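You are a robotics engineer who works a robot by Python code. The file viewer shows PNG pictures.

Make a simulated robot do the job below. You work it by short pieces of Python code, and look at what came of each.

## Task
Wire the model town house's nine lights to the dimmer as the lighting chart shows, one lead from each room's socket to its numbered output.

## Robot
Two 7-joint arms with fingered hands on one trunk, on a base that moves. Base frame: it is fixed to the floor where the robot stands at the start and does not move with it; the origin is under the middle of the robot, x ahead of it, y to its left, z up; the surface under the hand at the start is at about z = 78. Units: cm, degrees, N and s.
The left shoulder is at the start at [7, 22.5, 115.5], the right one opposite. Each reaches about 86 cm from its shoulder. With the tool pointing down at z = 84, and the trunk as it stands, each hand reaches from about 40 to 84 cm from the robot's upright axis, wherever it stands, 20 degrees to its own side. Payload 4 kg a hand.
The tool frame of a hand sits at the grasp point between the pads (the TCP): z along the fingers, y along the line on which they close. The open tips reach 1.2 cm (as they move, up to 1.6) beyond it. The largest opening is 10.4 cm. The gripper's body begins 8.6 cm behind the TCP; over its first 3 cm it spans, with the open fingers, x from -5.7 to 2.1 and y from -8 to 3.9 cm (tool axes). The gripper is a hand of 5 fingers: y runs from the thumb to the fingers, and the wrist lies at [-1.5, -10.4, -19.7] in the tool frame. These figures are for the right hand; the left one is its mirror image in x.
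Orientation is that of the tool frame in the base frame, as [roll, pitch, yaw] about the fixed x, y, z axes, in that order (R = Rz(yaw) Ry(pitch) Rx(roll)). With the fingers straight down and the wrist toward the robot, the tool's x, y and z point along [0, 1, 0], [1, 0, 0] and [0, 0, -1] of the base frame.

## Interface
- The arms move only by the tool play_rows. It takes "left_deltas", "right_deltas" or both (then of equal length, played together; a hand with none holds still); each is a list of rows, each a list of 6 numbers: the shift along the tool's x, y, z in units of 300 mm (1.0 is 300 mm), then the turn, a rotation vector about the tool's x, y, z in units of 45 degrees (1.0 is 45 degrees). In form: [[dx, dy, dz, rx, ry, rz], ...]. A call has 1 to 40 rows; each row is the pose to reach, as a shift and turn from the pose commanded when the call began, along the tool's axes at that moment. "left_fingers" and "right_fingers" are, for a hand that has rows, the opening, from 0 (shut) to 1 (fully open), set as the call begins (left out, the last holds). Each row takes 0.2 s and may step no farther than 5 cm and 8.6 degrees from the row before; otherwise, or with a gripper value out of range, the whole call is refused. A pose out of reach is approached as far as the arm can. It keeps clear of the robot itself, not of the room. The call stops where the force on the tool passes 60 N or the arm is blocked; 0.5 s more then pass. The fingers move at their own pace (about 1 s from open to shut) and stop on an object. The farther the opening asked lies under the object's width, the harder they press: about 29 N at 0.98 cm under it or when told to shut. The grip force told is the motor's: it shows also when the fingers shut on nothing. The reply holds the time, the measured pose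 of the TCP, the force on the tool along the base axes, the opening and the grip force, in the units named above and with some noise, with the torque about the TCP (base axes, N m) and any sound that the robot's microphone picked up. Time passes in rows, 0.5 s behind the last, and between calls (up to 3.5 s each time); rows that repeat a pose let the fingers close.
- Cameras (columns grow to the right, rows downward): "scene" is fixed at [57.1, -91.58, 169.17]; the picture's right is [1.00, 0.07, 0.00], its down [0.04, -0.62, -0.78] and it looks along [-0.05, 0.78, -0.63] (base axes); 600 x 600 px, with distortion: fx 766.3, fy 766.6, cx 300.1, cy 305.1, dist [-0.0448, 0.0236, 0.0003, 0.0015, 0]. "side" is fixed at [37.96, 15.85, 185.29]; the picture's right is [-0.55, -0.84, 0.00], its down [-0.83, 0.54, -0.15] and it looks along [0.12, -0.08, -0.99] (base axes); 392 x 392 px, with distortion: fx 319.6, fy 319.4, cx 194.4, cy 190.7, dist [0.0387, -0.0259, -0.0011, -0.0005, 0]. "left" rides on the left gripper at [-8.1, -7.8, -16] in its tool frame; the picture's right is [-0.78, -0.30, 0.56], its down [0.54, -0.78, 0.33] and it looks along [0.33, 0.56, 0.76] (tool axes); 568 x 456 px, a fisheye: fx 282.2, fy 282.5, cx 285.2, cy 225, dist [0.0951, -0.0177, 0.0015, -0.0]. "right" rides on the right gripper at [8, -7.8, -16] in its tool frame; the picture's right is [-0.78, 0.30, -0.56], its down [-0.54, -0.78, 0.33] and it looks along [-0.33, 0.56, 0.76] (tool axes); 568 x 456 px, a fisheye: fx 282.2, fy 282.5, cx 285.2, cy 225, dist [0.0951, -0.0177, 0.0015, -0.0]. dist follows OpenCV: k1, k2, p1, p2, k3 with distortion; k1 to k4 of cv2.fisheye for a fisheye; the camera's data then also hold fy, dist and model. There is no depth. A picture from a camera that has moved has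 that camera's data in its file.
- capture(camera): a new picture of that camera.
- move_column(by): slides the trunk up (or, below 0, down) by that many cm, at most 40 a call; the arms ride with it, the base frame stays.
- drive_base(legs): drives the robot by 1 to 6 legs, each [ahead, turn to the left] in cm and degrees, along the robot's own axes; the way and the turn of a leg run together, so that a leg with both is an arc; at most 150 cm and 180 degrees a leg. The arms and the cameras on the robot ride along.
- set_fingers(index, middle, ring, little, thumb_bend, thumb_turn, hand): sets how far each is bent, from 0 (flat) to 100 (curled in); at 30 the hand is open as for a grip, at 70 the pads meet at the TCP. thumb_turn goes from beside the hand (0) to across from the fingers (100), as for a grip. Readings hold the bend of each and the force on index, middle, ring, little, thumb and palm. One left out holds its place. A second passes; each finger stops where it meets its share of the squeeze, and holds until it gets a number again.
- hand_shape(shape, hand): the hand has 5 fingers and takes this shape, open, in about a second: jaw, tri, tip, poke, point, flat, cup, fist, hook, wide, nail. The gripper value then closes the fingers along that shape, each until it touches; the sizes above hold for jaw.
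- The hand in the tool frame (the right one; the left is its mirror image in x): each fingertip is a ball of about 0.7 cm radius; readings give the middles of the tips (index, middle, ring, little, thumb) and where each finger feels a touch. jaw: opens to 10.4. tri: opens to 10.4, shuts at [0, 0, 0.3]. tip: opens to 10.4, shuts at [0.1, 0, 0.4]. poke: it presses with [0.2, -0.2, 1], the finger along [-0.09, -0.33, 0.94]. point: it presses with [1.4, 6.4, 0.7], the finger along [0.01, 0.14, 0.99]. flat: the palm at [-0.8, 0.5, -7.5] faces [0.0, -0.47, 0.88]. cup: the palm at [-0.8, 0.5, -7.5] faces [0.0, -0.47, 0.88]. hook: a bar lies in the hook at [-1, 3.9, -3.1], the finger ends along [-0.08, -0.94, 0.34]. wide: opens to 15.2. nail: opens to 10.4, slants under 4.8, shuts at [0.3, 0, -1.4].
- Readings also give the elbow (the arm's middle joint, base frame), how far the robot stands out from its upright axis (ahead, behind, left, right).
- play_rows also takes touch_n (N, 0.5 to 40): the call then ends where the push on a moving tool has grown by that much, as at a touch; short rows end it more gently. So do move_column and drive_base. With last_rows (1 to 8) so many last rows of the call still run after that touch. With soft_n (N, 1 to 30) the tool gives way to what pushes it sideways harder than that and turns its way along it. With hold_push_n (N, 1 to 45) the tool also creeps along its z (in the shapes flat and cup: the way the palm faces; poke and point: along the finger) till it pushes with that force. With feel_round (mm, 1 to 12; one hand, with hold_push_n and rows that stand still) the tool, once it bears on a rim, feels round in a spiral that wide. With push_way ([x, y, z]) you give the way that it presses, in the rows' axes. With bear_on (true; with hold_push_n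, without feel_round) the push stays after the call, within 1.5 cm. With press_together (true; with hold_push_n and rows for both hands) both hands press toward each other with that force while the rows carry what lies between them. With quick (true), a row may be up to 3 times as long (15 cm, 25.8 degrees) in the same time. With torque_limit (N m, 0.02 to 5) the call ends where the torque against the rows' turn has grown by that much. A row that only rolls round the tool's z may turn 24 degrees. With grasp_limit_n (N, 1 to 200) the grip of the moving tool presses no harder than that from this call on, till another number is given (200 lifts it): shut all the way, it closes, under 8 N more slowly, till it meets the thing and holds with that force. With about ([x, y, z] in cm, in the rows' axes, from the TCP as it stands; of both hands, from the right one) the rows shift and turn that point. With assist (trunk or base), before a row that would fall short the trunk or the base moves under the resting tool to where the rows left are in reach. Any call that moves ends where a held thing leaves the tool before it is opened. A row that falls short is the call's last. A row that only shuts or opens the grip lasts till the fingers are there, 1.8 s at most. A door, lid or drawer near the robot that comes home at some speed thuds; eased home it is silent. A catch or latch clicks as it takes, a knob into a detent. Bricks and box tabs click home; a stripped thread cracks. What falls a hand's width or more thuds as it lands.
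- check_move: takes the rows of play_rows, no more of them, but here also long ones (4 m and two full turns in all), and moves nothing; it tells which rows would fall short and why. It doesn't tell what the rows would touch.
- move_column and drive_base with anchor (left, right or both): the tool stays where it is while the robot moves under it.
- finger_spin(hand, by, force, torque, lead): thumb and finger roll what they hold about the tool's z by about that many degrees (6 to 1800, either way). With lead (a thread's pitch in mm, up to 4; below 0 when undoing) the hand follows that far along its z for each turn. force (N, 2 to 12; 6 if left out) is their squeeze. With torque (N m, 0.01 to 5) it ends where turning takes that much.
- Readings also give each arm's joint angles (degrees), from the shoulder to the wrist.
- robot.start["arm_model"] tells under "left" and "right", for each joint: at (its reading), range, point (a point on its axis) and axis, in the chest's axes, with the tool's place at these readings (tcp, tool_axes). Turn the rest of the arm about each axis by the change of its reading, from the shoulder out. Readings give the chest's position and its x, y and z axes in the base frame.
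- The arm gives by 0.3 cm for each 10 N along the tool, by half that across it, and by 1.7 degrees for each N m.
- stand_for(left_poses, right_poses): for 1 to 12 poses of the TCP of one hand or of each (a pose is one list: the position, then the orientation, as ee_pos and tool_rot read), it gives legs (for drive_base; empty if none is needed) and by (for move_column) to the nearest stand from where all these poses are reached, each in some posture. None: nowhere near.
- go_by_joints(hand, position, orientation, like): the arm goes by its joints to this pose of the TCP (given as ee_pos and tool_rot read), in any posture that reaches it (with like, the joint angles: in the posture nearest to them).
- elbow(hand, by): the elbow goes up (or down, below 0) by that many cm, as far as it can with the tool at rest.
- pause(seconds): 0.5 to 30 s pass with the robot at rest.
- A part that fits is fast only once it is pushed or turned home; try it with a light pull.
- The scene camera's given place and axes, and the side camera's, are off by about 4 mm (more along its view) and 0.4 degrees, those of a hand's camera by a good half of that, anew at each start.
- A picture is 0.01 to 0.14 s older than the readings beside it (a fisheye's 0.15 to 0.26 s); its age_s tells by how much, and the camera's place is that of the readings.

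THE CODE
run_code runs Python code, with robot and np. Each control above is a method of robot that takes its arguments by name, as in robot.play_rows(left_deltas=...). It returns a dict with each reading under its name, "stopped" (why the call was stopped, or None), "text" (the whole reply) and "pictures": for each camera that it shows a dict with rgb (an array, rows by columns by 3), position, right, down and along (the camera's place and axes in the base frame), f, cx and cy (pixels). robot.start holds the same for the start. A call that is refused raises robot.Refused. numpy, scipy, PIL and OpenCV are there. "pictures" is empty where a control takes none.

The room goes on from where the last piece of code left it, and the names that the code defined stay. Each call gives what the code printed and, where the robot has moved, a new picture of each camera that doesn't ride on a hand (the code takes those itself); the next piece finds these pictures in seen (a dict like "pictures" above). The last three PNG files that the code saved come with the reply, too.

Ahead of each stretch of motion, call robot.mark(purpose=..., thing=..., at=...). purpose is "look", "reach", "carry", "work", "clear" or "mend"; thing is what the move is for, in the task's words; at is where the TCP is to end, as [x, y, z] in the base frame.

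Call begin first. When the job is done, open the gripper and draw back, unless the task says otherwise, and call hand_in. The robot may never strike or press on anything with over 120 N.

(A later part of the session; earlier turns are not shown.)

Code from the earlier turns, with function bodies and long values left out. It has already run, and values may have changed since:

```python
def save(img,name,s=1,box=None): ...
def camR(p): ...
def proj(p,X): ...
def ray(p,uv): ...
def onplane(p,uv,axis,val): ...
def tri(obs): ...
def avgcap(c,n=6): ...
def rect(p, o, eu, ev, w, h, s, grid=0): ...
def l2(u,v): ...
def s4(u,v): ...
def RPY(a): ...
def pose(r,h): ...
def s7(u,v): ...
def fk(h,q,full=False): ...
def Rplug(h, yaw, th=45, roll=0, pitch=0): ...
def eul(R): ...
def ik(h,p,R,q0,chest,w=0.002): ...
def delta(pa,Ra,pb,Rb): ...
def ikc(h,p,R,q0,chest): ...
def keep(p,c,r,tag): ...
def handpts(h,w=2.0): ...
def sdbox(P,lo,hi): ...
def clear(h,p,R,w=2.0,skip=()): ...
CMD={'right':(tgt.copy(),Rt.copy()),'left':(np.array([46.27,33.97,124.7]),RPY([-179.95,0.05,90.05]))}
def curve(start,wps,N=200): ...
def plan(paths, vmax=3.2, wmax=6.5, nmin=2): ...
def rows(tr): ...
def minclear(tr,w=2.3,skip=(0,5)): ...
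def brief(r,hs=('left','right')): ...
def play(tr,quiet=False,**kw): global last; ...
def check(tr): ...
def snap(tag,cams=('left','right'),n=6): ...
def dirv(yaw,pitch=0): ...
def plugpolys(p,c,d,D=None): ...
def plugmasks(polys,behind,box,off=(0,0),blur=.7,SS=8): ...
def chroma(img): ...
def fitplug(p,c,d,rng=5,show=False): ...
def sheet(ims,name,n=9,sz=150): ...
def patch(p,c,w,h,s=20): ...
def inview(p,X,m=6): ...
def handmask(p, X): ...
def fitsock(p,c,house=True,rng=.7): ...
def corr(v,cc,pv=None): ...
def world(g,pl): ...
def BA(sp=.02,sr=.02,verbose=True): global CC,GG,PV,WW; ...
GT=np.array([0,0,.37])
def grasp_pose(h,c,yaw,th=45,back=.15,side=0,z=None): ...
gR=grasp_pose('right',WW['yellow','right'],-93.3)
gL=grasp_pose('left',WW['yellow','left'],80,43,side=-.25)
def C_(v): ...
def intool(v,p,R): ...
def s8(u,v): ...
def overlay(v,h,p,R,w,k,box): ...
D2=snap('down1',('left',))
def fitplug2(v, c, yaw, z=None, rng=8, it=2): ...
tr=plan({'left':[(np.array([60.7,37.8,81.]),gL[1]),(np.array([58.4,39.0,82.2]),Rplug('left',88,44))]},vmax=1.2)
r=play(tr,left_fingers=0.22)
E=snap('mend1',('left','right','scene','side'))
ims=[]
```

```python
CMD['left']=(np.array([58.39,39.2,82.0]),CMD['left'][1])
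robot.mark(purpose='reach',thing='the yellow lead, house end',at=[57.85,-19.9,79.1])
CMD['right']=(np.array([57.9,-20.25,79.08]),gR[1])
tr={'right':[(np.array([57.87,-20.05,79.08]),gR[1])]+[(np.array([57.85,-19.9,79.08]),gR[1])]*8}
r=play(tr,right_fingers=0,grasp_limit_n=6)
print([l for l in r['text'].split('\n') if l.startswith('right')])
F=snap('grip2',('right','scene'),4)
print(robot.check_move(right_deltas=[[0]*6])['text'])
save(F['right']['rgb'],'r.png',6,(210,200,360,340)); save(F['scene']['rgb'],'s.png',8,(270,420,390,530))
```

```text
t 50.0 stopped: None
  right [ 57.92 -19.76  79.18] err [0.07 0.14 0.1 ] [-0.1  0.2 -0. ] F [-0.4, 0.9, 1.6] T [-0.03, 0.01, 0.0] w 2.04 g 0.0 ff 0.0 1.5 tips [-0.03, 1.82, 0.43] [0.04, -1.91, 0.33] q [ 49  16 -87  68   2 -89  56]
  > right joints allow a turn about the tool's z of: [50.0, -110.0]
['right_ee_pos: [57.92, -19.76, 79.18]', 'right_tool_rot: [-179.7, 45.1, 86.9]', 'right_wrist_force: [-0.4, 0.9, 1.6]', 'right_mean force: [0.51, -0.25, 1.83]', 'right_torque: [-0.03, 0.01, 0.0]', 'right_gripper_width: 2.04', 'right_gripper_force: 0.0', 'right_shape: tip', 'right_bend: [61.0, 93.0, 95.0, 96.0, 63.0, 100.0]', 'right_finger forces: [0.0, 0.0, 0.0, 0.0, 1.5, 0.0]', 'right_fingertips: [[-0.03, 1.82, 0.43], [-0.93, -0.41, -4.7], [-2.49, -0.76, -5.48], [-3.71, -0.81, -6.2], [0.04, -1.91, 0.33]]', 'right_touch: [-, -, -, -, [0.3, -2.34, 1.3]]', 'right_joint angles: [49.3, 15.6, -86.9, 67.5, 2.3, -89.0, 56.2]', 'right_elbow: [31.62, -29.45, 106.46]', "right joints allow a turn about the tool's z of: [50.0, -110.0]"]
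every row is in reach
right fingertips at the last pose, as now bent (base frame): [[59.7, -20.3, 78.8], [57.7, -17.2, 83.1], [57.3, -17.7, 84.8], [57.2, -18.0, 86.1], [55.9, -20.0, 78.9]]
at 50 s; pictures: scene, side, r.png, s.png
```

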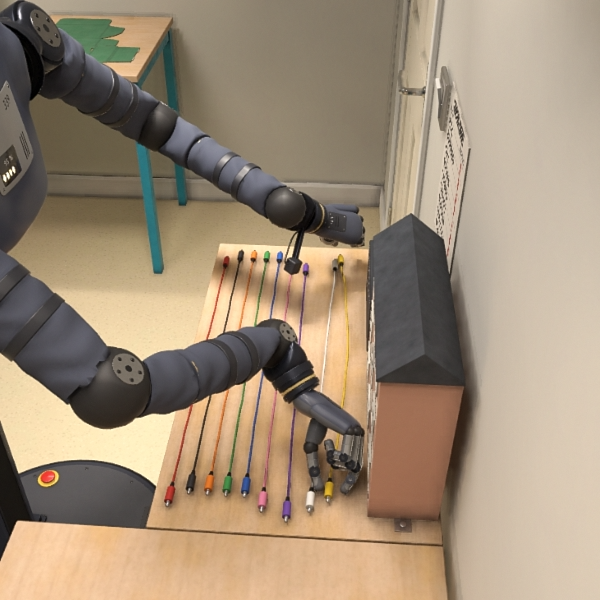

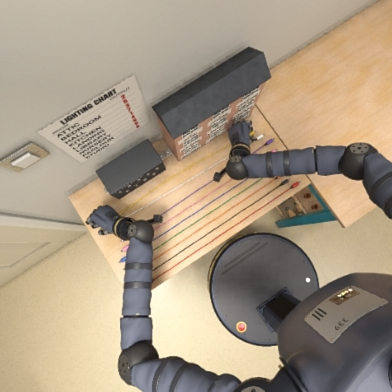

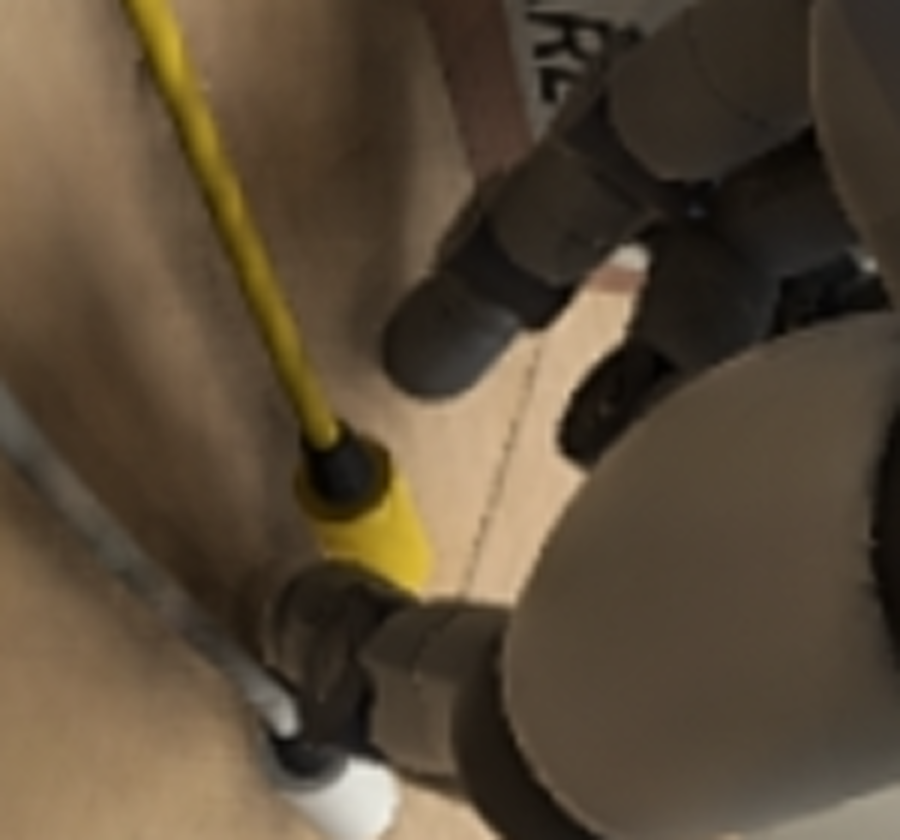

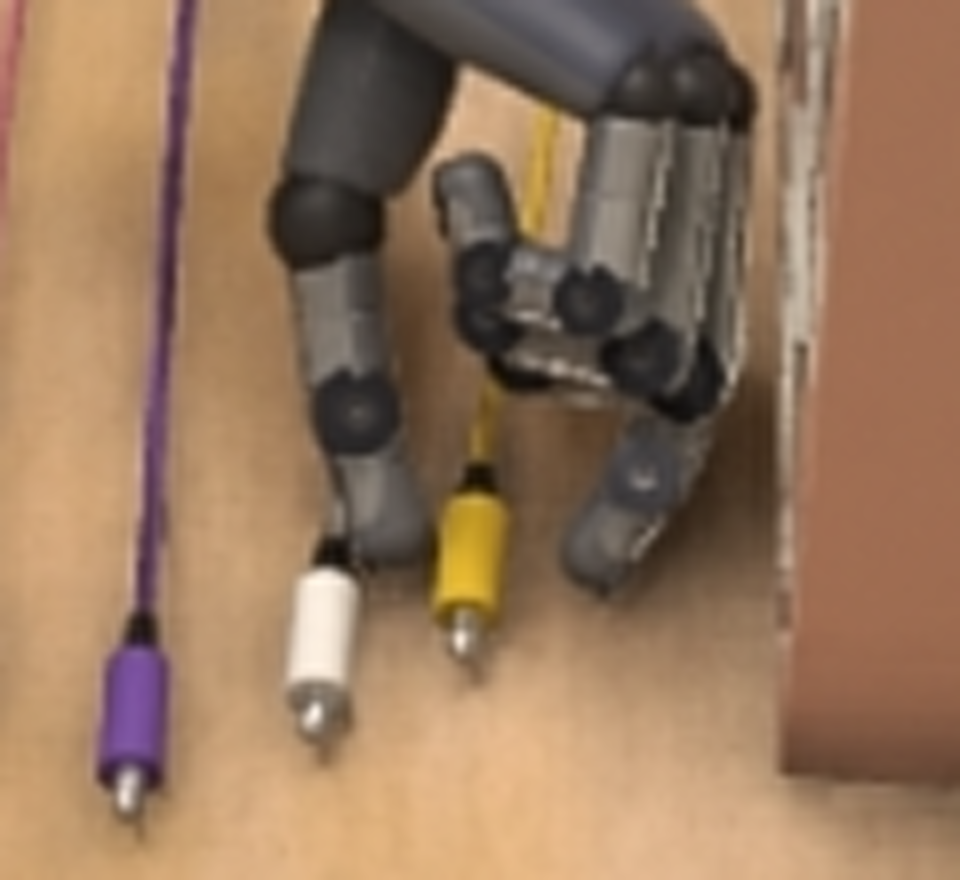

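```python
CMD['right']=(np.array([57.88,-19.85,79.1]),gR[1])
r=play({'right':[CMD['right']]*6},right_fingers=0.03,grasp_limit_n=6)
print([l for l in r['text'].split('\n') if l.startswith('right')])
F=snap('grip2',('right','scene'),4)
print(robot.check_move(right_deltas=[[0]*6])['text'])
save(F['right']['rgb'],'r.png',6,(210,200,360,340)); save(F['scene']['rgb'],'s.png',8,(270,420,390,530))
```

```text
t 56.5 stopped: None
  right [ 57.91 -19.78  79.16] err [0.03 0.07 0.06] [-0.1  0.2 -0. ] F [0.0, 0.5, 1.1] T [0.0, 0.04, -0.02] w 2.26 g 0.0 ff 0.0 1.4 tips [-0.03, 1.82, 0.43] [0.02, -2.04, 0.27] q [ 49  16 -87  68   2 -89  56]
  > right joints allow a turn about the tool's z of: [50.0, -110.0]
['right_ee_pos: [57.91, -19.78, 79.16]', 'right_tool_rot: [-179.7, 45.1, 86.9]', 'right_wrist_force: [0.0, 0.5, 1.1]', 'right_mean force: [-0.07, 0.33, 1.77]', 'right_torque: [0.0, 0.04, -0.02]', 'right_gripper_width: 2.26', 'right_gripper_force: 0.0', 'right_shape: tip', 'right_bend: [61.0, 93.0, 95.0, 96.0, 61.0, 100.0]', 'right_finger forces: [0.0, 0.1, 0.0, 0.0, 1.4, 0.0]', 'right_fingertips: [[-0.03, 1.82, 0.43], [-0.93, -0.41, -4.7], [-2.49, -0.76, -5.48], [-3.71, -0.81, -6.2], [0.02, -2.04, 0.27]]', 'right_touch: [-, -, -, -, [0.29, -2.3, 1.22]]', 'right_joint angles: [49.3, 15.6, -86.9, 67.5, 2.3, -89.0, 56.2]', 'right_elbow: [31.62, -29.45, 106.46]', "right joints allow a turn about the tool's z of: [50.0, -110.0]"]
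every row is in reach
right fingertips at the last pose, as now bent (base frame): [[59.7, -20.3, 78.8], [57.7, -17.2, 83.1], [57.3, -17.7, 84.8], [57.2, -18.0, 86.1], [56.0, -20.0, 78.9]]
at 59 s; pictures: scene, side, r.png, s.png
```

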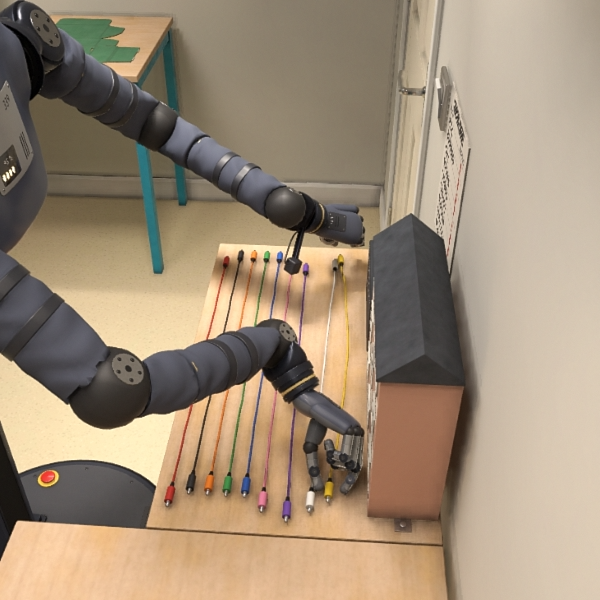

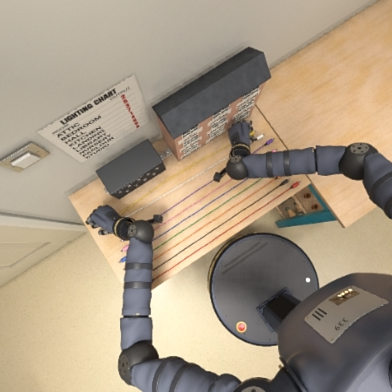

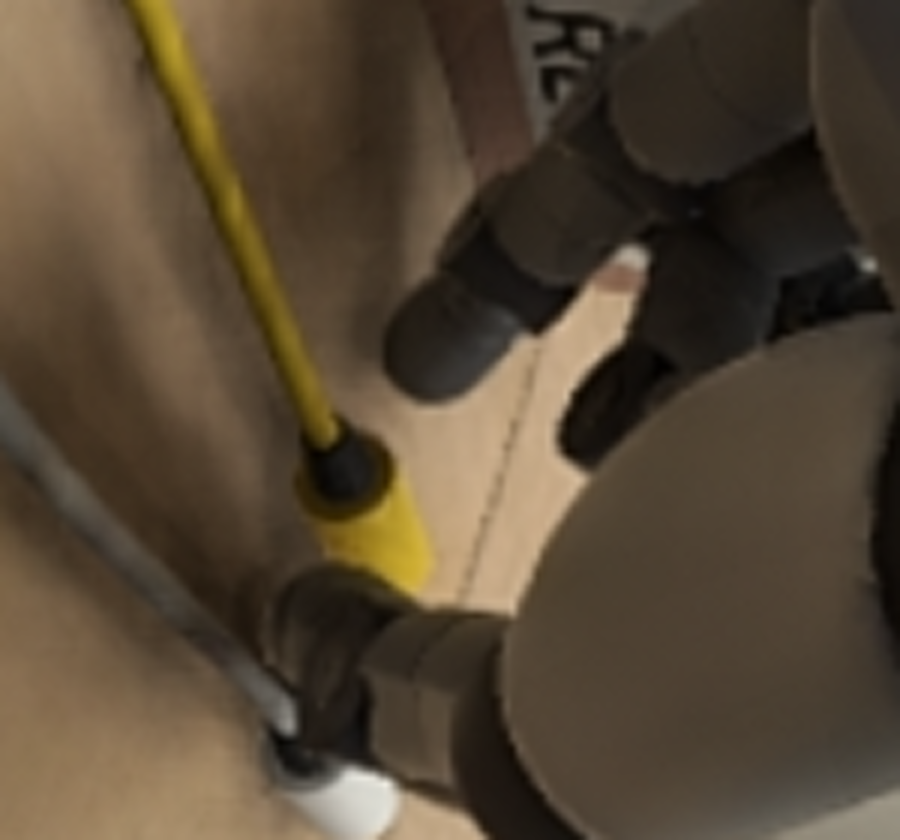

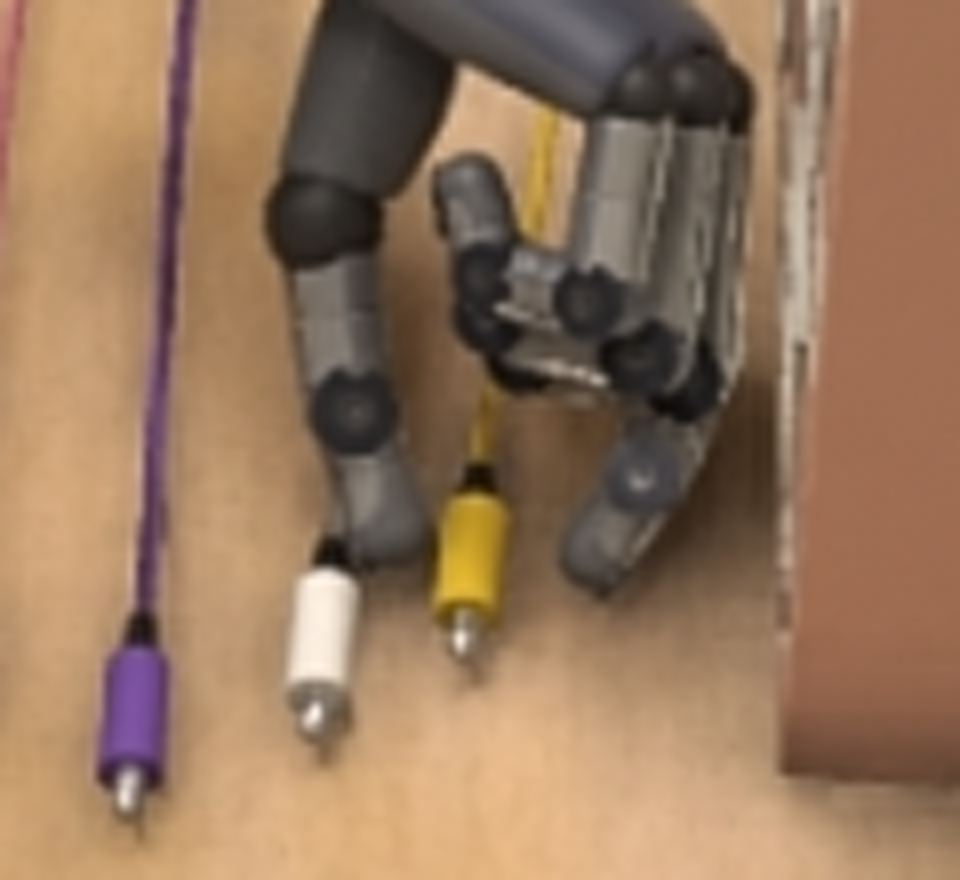

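```python
def rd(r,h): print([l.split('_',1)[1] for l in r['text'].split('\n') if l.startswith(h+'_') and any(k in l for k in('mean','bend','touch','finger forces'))])
CMD['right']=(np.array([57.9,-19.8,79.1]),gR[1])
r=play({'right':[(np.array([57.85,-19.8,79.22]),gR[1])]*2},right_fingers=0.26); rd(r,'right')
if max(r['right_finger forces'])<.3:
    r=play({'right':[CMD['right']]*6},right_fingers=0.0,grasp_limit_n=5); rd(r,'right')
F=snap('grip2',('right','scene'),4)
print(robot.check_move(right_deltas=[[0]*6])['text'])
save(F['right']['rgb'],'r.png',6,(210,200,360,340)); save(F['scene']['rgb'],'s.png',8,(270,420,390,530))
```

```text
t 62.1 stopped: None
  right [ 57.86 -19.92  79.25] err [ 0.01 -0.12  0.03] [-0.1  0.1 -0. ] F [1.0, 0.6, -0.1] T [0.03, 0.02, 0.01] w 2.68 g 0.0 ff 0.0 0.0 tips [-0.05, 2.03, 0.34] [0.15, -2.17, 0.26] q [ 49  16 -87  68   2 -89  56]
  > right joints allow a turn about the tool's z of: [50.0, -110.0]
['bend: [59.0, 93.0, 95.0, 96.0, 59.0, 100.0]', 'finger forces: [0.0, 0.0, 0.0, 0.0, 0.0, 0.0]']
t 64.5 stopped: None
  right [ 57.86 -19.92  79.27] err [ 0.01 -0.12  0.05] [-0.1  0.1 -0. ] F [1.0, 0.4, 0.3] T [0.0, 0.02, 0.02] w 0.46 g 5.0 ff 6.0 5.9 tips [0.07, 0.97, 0.41] [0.02, -1.18, 0.31] q [ 49  16 -87  68   2 -89  56]
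  > right joints allow a turn about the tool's z of: [50.0, -110.0]
['mean force: [0.23, 0.15, 0.61]', 'bend: [67.0, 99.0, 100.0, 100.0, 67.0, 100.0]', 'finger forces: [6.0, 0.0, 0.0, 0.1, 5.9, 0.0]', 'touch: [[0.26, 0.4, 0.5], -, -, -, [0.1, -0.62, 0.56]]']
every row is in reach
right fingertips at the last pose, as now bent (base frame): [[58.7, -20.1, 78.9], [57.7, -16.5, 83.8], [57.4, -17.1, 85.5], [57.4, -17.6, 86.7], [56.6, -20.0, 79.0]]
at 65 s; pictures: scene, side, r.png, s.png
```

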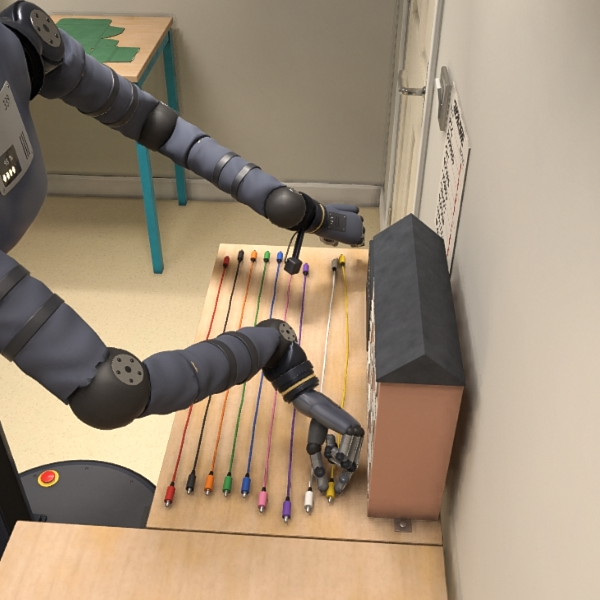

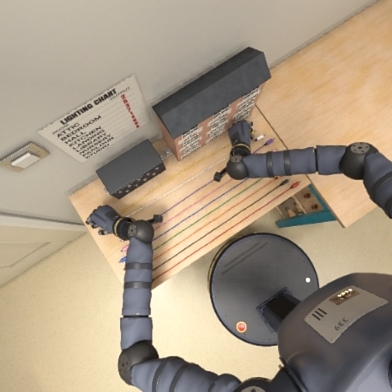

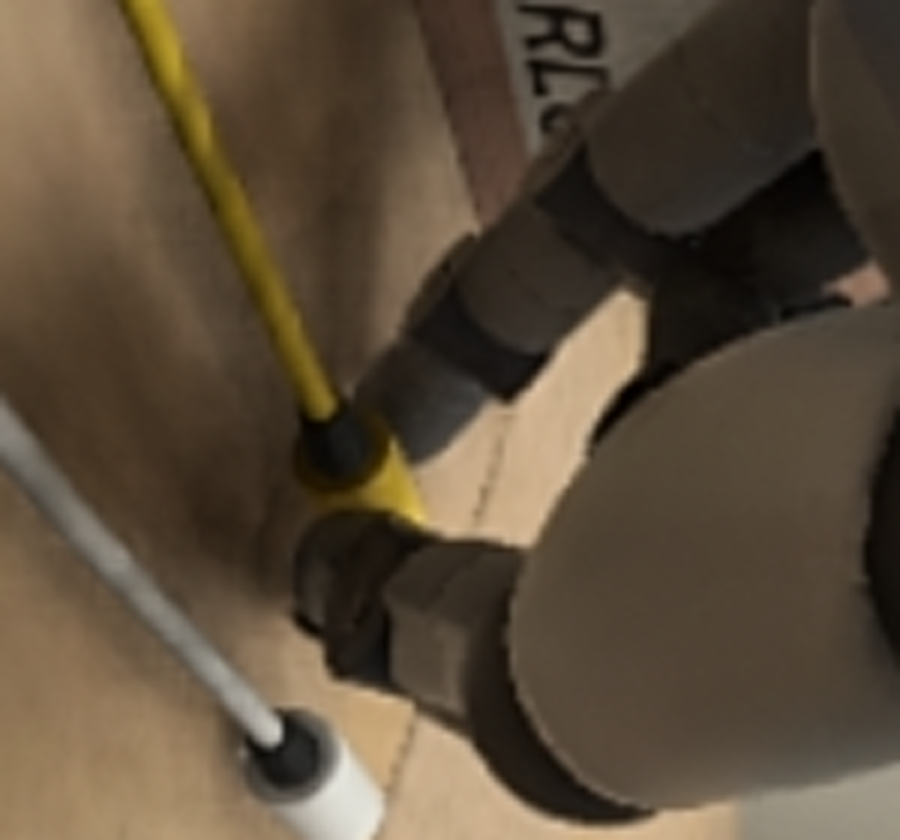

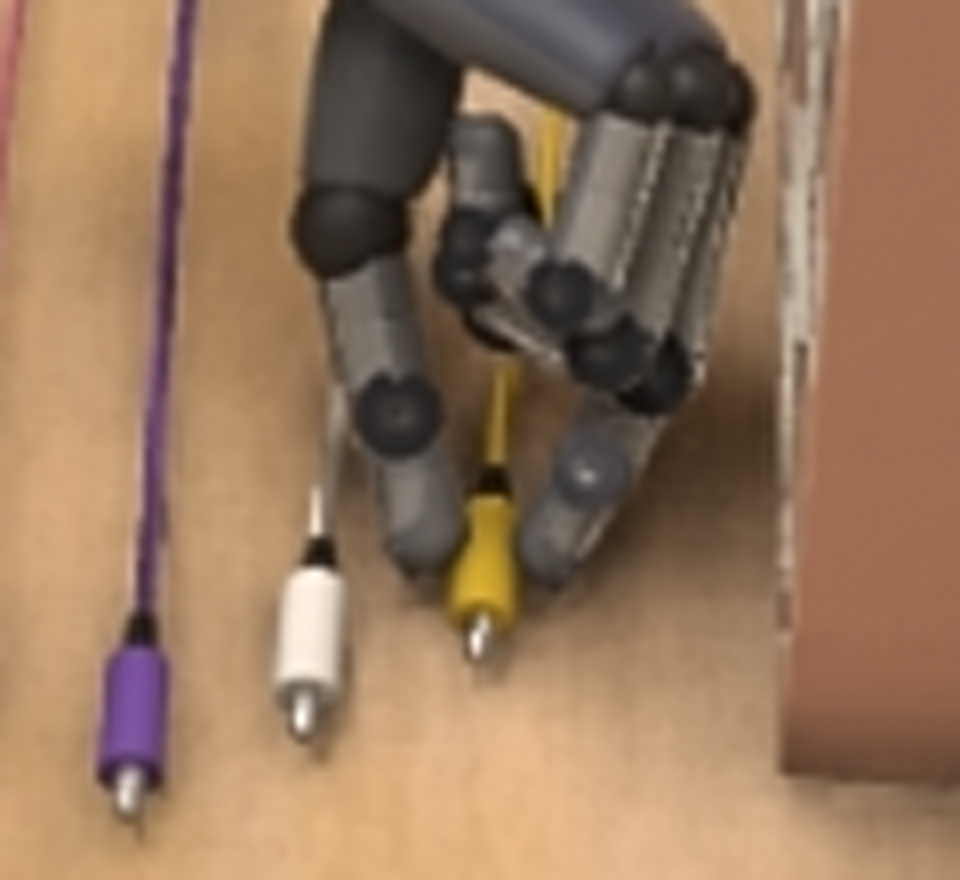

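```python
robot.mark(purpose='carry',thing='the yellow lead, house end',at=[57.85,-19.6,80.8])
CMD['right']=(np.array([57.86,-19.88,79.24]),gR[1])
r=play({'right':[(np.array([57.86,-19.8,79.7]),gR[1]),(np.array([57.86,-19.7,80.3]),gR[1]),(np.array([57.86,-19.6,80.8]),gR[1])]}); rd(r,'right')
F=snap('lift1',('right','scene','left'),4)
r=robot.pause(seconds=3); last=r; brief(r,['right']); rd(r,'right')
F2=snap('lift1b',('right','scene'),4)
save(np.hstack([F['right']['rgb'][230:320,230:320],F2['right']['rgb'][230:320,230:320]]),'r.png',7)
save(np.hstack([F2['scene']['rgb'][440:520,295:375],F2['scene']['rgb'][225:305,300:380]]),'s.png',8)
save(F['left']['rgb'],'l.png',5,(190,170,400,380))
```

```text
t 65.5 stopped: None
  right [ 57.87 -19.65  80.79] err [ 0.01 -0.05 -0.01] [-0.1  0.1  0.1] F [-0.2, -0.3, 0.1] T [0.02, -0.02, -0.01] w 0.46 g 4.7 ff 5.6 5.8 tips [0.07, 0.97, 0.41] [0.02, -1.18, 0.31] q [ 50  17 -86  71   3 -91  55]
  > right joints allow a turn about the tool's z of: [60.0, -110.0]
['bend: [67.0, 99.0, 100.0, 100.0, 67.0, 100.0]', 'finger forces: [5.6, 0.0, 0.0, 0.0, 5.8, 0.1]', 'touch: [[0.18, 0.44, 0.49], -, -, -, [0.08, -0.68, 0.5]]']
t 68.5 stopped: None
  right [ 57.88 -19.65  80.78] err [ 0.02 -0.05 -0.02] [-0.1  0.1 -0. ] F [0.2, 0.0, -0.7] T [0.0, 0.0, -0.01] w 0.46 g 4.6 ff 5.7 5.8 tips [0.07, 0.97, 0.41] [0.02, -1.18, 0.31] q [ 50  17 -86  71   3 -91  55]
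['mean force: [-0.11, 0.09, -0.04]', 'bend: [67.0, 99.0, 100.0, 100.0, 67.0, 100.0]', 'finger forces: [5.7, 0.1, 0.1, 0.0, 5.8, 0.0]', 'touch: [[0.22, 0.38, 0.46], -, -, -, [0.1, -0.69, 0.58]]']
at 68 s; pictures: scene, side, r.png, s.png, l.png
```

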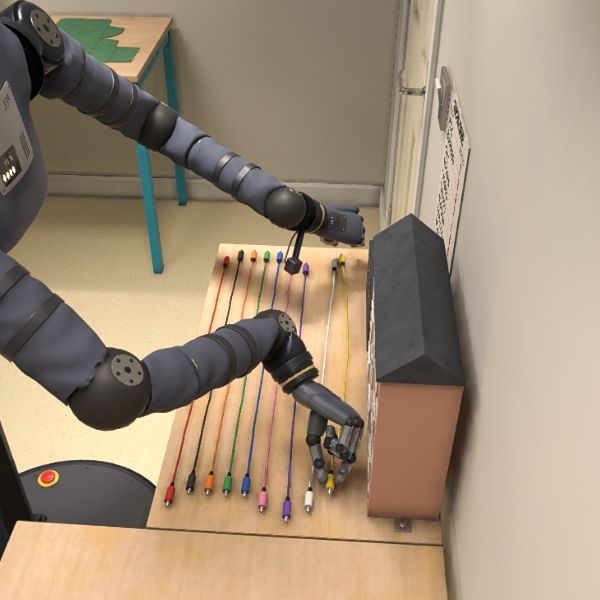

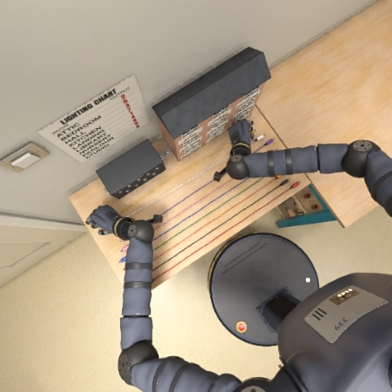

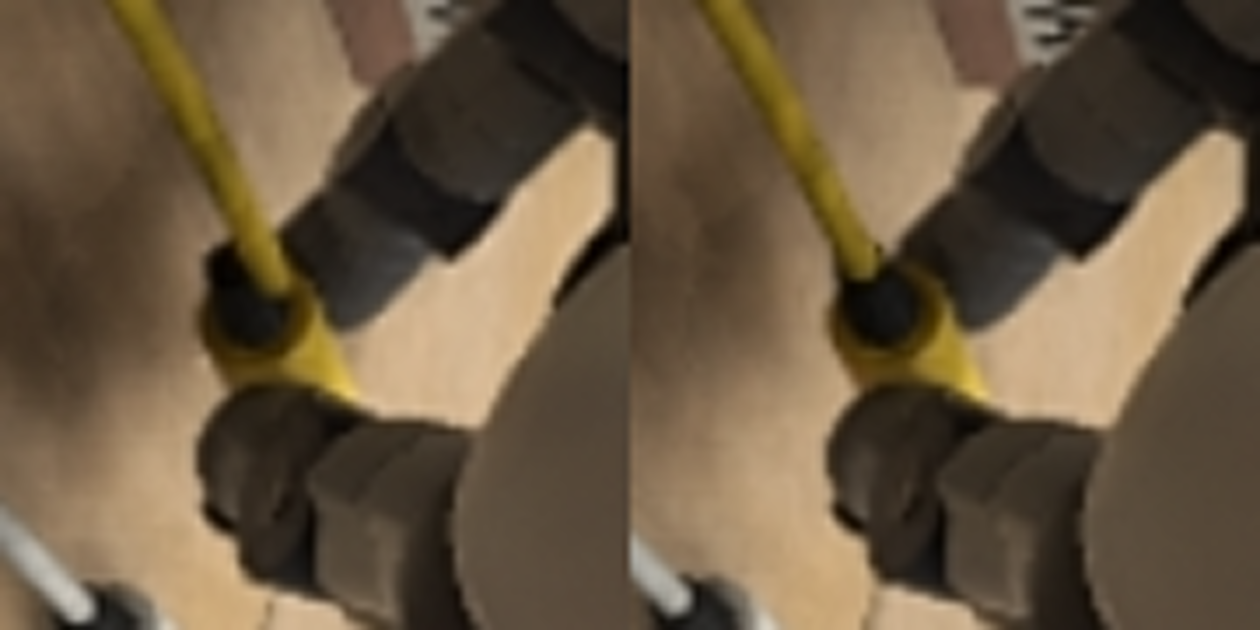

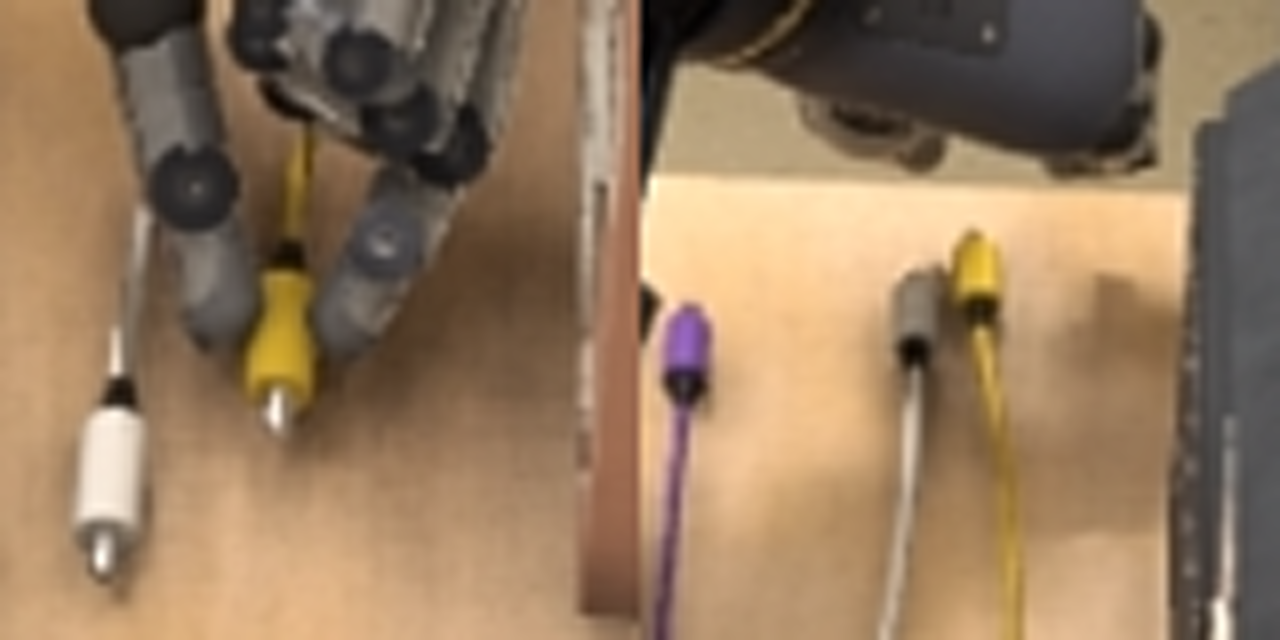

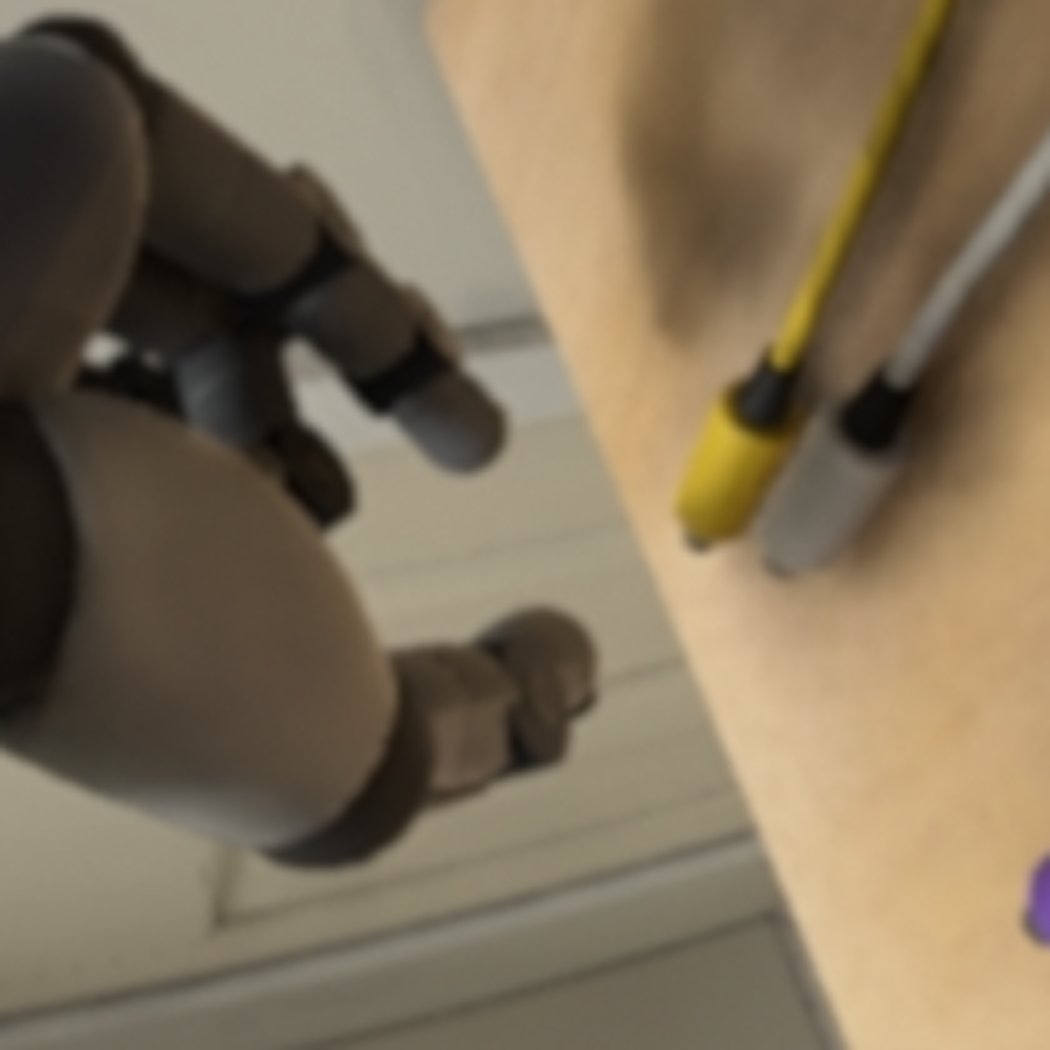

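```python
F2['left']=keep(avgcap('left',6),'left',last,'lift1b'); F2['scene']=keep(avgcap('scene',10),'scene',last,'lift1b')
ims=[]
for k,c,yaw in [('yellow',[58.1,38.1,78.7],92),('white',[56.4,36.1,78.7],88),('purple',WW['purple','left'],90.7)]:
    o=[]
    for cam in('left','scene'):
        f=fitplug2(F2[cam],c,yaw,rng=5); print(k,cam,np.round(f[0],2),f[1],round(f[2],2)); ims.append((f[3],cam)); o.append((C_(F2[cam]),proj(C_(F2[cam]),f[0])))
    print('   tri',tri(o))
sheet(ims,'a.png',6,200)
print(last['left_ee_pos'],F2['left']['position'],F2['left']['tR'].T@(F2['left']['position']-F2['left']['tp']))
```

```text
yellow left [57.91 37.66 78.7 ] 92 0.1
yellow scene [57.93 38.06 78.7 ] 92 0.22
   tri (array([57.98429547, 37.96712011, 78.63279759]), [array([-0.9,  1.4]), array([0.2, 0.5])])
white left [56.27 35.86 78.7 ] 94 0.31
white scene [57.91 37.98 78.7 ] 84 0.28
   tri (array([57.99310163, 39.97098762, 76.62543937]), [array([-5.9,  4.2]), array([0.2, 2.7])])
purple left [50.79 34.07 78.7 ] 90.7 0.08
purple scene [50.72 34.22 78.7 ] 90.7 0.15
   tri (array([50.77268572, 35.75015722, 77.49871836]), [array([-0.1,  2.9]), array([0.7, 0.4])])
[58.35, 39.2, 82.11] [49.98 22.62 87.83] [ -8.15606809  -7.81388069 -15.81434544]
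at 68 s; pictures: a.png
```

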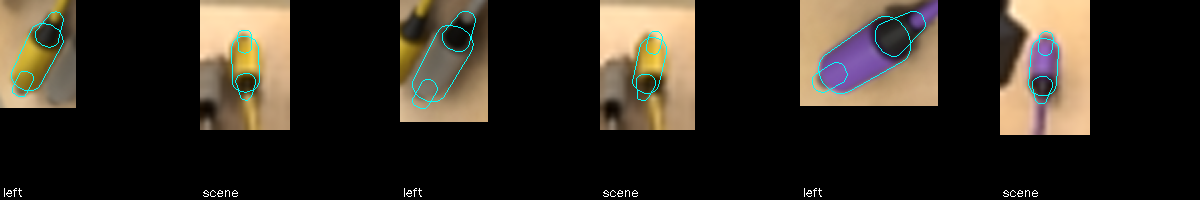

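```python
RL=Rplug('left',88,45)
def gp(x,y,z,R): 
    p=np.array([x,y,0.])-R@GT; p[2]=z; return p,R
CMD['left']=(np.array([58.37,39.22,82.04]),CMD['left'][1])
robot.mark(purpose='mend',thing='the yellow lead, dimmer end',at=list(gp(59.5,38,79.25,RL)[0]))
tr=plan({'left':[gp(58.25,39.4,80.2,RL),gp(58.3,39.35,79.33,RL),gp(59.0,39.25,79.3,RL),gp(59.7,39.0,79.3,RL),gp(59.55,38.0,79.27,RL)]},vmax=.45)
tr['left'].append(tr['left'][-1])
r=play(tr,touch_n=4); rd(r,'left')
F=snap('mend2',('left','scene'),6)
save(F['left']['rgb'],'l.png',5,(190,170,400,380)); save(F['scene']['rgb'],'s.png',10,(300,225,380,305))
f=fitplug2(F['left'],[59.2,38,78.7],88,rng=7); print(f[:3]); sheet([(f[3],'')],'a.png',1,200)
```

```text
t 72.1 stopped: None
  left [59.67 37.7  79.26] err [ 0.13 -0.04 -0.01] [-0.1  0.1  0.2] F [0.5, 0.4, 0.8] T [0.01, -0.03, 0.02] w 2.24 g 0.1 ff 0.0 0.1 tips [0.02, 1.81, 0.36] [-0.01, -2.01, 0.25] q [ 31  34 -54  75 -12 -68  34]
  > left joints allow a turn about the tool's z of: [110.0, -80.0]
['bend: [60.0, 93.0, 95.0, 96.0, 61.0, 100.0]', 'finger forces: [0.0, 0.0, 0.0, 0.0, 0.1, 0.0]']
(array([58.82329226, 37.6334975 , 78.7       ]), 82, np.float64(0.29724829077586035))
at 72 s; pictures: scene, side, l.png, s.png, a.png
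```

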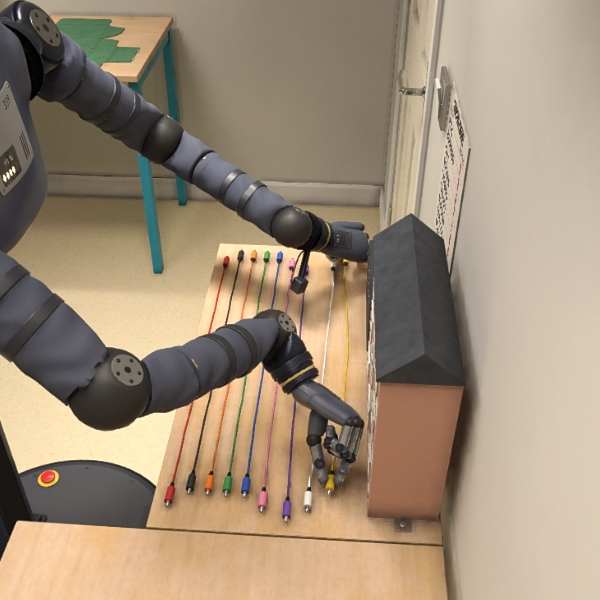

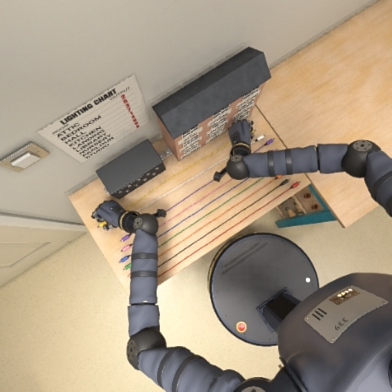

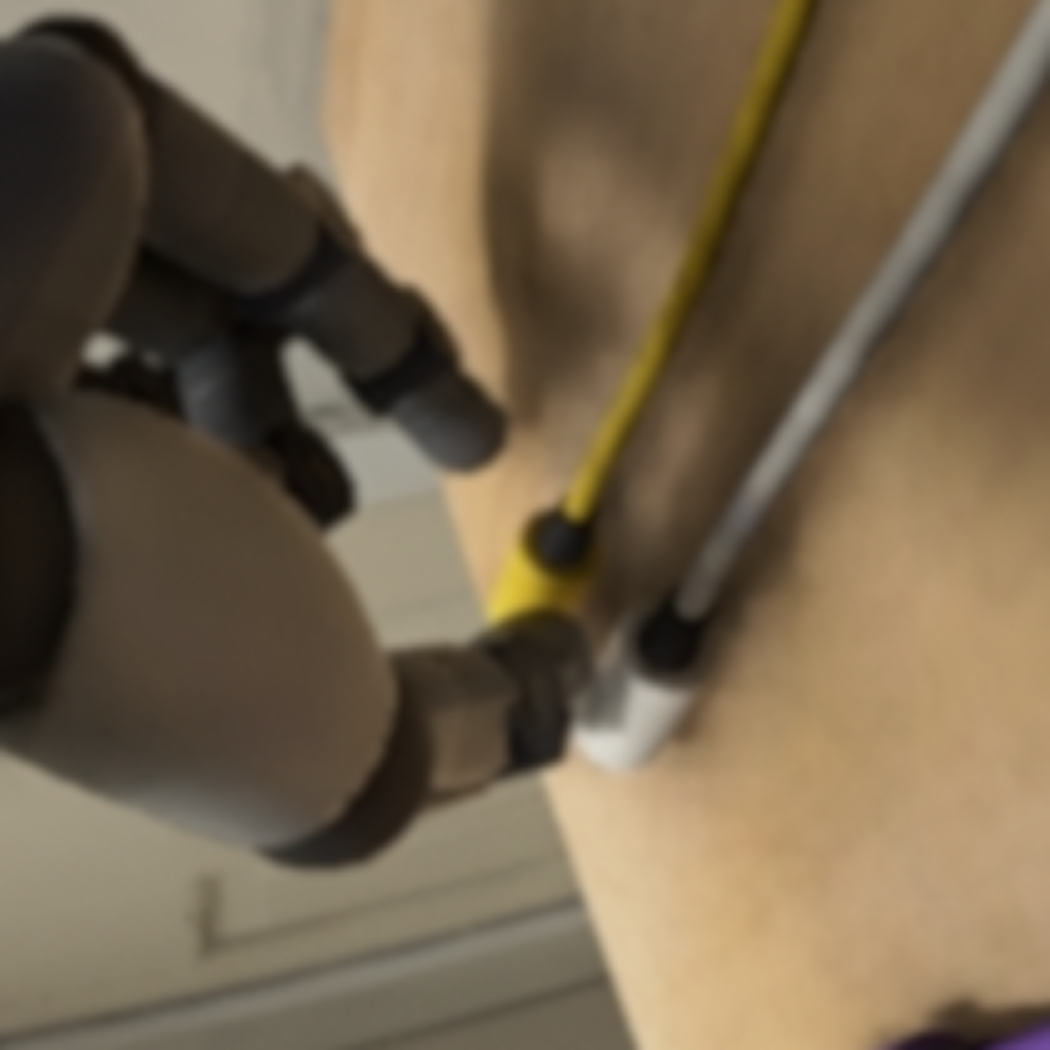

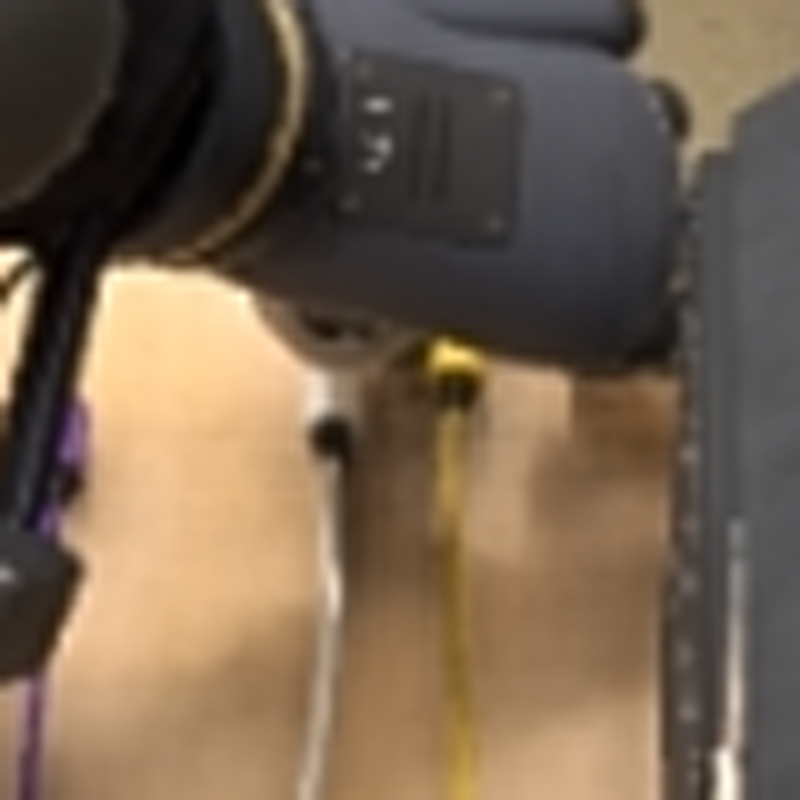

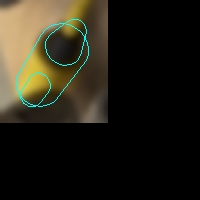

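```python
robot.mark(purpose='reach',thing='the yellow lead, dimmer end',at=list(gp(59.3,37.85,79.22,RL)[0]))
r=play({'left':[gp(59.5,37.9,79.23,RL),gp(59.4,37.85,79.22,RL)]+[gp(59.3,37.85,79.22,RL)]*6},left_fingers=0,grasp_limit_n=5); rd(r,'left')
F=snap('grip3',('left','scene'),6)
save(F['left']['rgb'],'l.png',6,(220,200,370,350))
```

```text
t 73.9 stopped: None
  left [59.45 37.41 79.28] err [ 0.16 -0.18  0.06] [-0.1 -0.1  0.1] F [1.0, -1.0, 2.6] T [0.0, -0.01, -0.01] w 0.15 g 5.2 ff 6.6 5.2 tips [-0.09, 0.81, 0.51] [0.02, -1.31, 0.32] q [ 31  34 -54  76 -12 -68  34]
  > left joints allow a turn about the tool's z of: [110.0, -80.0]
['mean force: [0.97, -0.19, 2.36]', 'bend: [66.0, 98.0, 99.0, 100.0, 67.0, 100.0]', 'finger forces: [6.6, 0.0, 0.0, 0.0, 5.2, 0.0]', 'touch: [[-0.2, 0.31, 0.61], -, -, -, [-0.08, -0.79, 0.47]]']
at 74 s; pictures: scene, side, l.png
```

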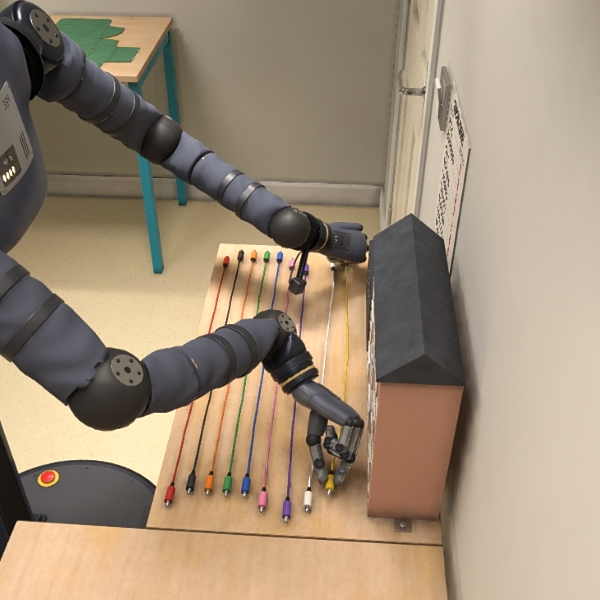

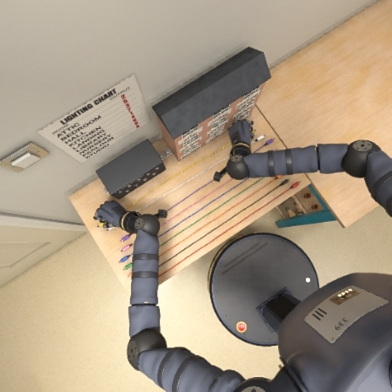

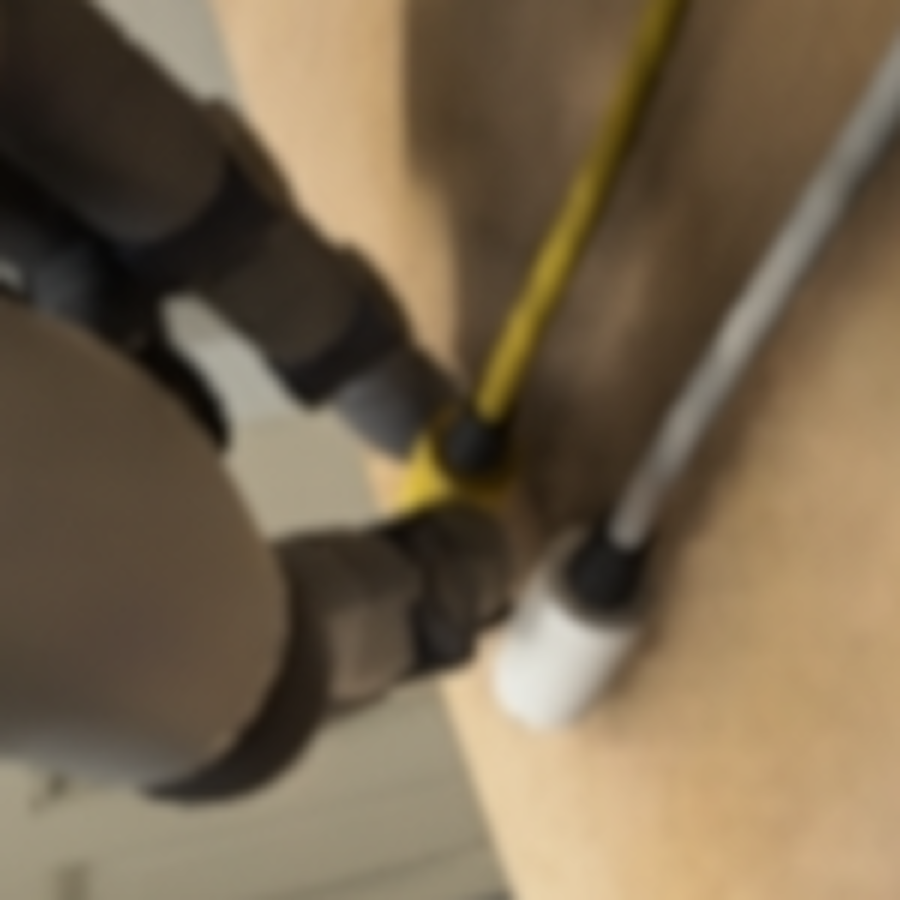

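```python
CMD['left']=(CMD['left'][0]+[.12,-.1,.02],CMD['left'][1])
def G2(h,g,yaw,th=45,roll=0,pitch=0):
    R=Rplug(h,yaw,th,roll,pitch); return np.array(g,float)-R@GT,R
s7_,sK=WW[7],WW['KITCHEN']; print(s7_,sK)
tr=plan({'left':[G2('left',[58.3,37.4,83],88),G2('left',[56,35,92],74),G2('left',[55.5,27,99],35),G2('left',[56.5,22.5,96],6),G2('left',[58,s7_[1],84.6],0)],
         'right':[G2('right',[57.2,-19.3,84],-90),G2('right',[55.8,-16,92.5],-76),G2('right',[55.5,-6,99],-35),G2('right',[56.5,0,96],-6),G2('right',[58,sK[1],84.9],0)]},vmax=2.8,wmax=6)
print(len(tr['left']),minclear(tr,.7)); c=check(tr); print(c)
print([ (round(np.linalg.norm(a[0]-b[0])),round(a[0][2])) for a,b in zip(tr['left'],tr['right'])])
if 'every row' in c:
    robot.mark(purpose='carry',thing='the yellow lead, to output 7 and the kitchen socket',at=list(tr['left'][-1][0]))
    for h in tr: tr[h].append(tr[h][-1])
    r=play(tr); rd(r,'left'); rd(r,'right')
    F=snap('pi1',('left','right','scene','side'),8)
    save(F['left']['rgb'],'l.png',2); save(F['right']['rgb'],'r.png',2)
```

```text
[62.99055626 21.8404978  81.15673853] [62.8268233   0.72930478 81.47973157]
26 {'left': {'dimmer': (0.7, 4, 0), 'table': (2.01, 1, 0)}, 'right': {'house': (0.56, 9, 0), 'table': (3.39, 1, 0)}}
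every row is in reach
[(57, 80), (57, 82), (56, 83), (55, 85), (54, 87), (53, 90), (51, 92), (49, 93), (47, 94), (45, 96), (42, 97), (39, 98), (36, 99), (34, 99), (31, 99), (29, 99), (26, 98), (24, 98), (23, 97), (22, 96), (22, 94), (22, 92), (21, 90), (21, 88), (21, 86), (21, 85)]
t 75.0 stopped: stopped in row 4 (left hand): the held thing left the tool; the commanded pose is now the measured one
  left [58.69 37.38 81.36] err [0. 0. 0.] [0. 0. 0.] F [0.2, 0.2, 0.9] T [0.01, 0.02, 0.0] w 0.16 g 4.6 ff 0.0 0.1 tips [-0.26, 0.21, 0.27] [-0.05, -0.84, 0.19] q [ 31  36 -54  81 -10 -72  33]
  right [ 57.55 -19.32  82.61] err [0. 0. 0.] [0. 0. 0.] F [-0.3, 0.1, -0.4] T [0.01, 0.01, -0.02] w 0.16 g 5.1 ff 5.8 5.4 tips [0.05, 0.84, 0.47] [0.02, -1.18, 0.31] q [ 51  19 -86  77   3 -94  53]
  > left joints allow a turn about the tool's z of: [120.0, -90.0]
  > right joints allow a turn about the tool's z of: [70.0, -120.0]
  > stopped in row 4 (left hand): the held thing left the tool; the commanded pose is now the measured one
['bend: [71.0, 99.0, 100.0, 100.0, 68.0, 100.0]', 'finger forces: [0.0, 0.0, 0.0, 0.1, 0.1, 0.1]']
['bend: [66.0, 100.0, 100.0, 100.0, 68.0, 100.0]', 'finger forces: [5.8, 0.0, 0.0, 0.0, 5.4, 0.0]', 'touch: [[0.15, 0.43, 0.69], -, -, -, [0.14, -0.69, 0.47]]']
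at 75 s; pictures: scene, side, l.png, r.png
```

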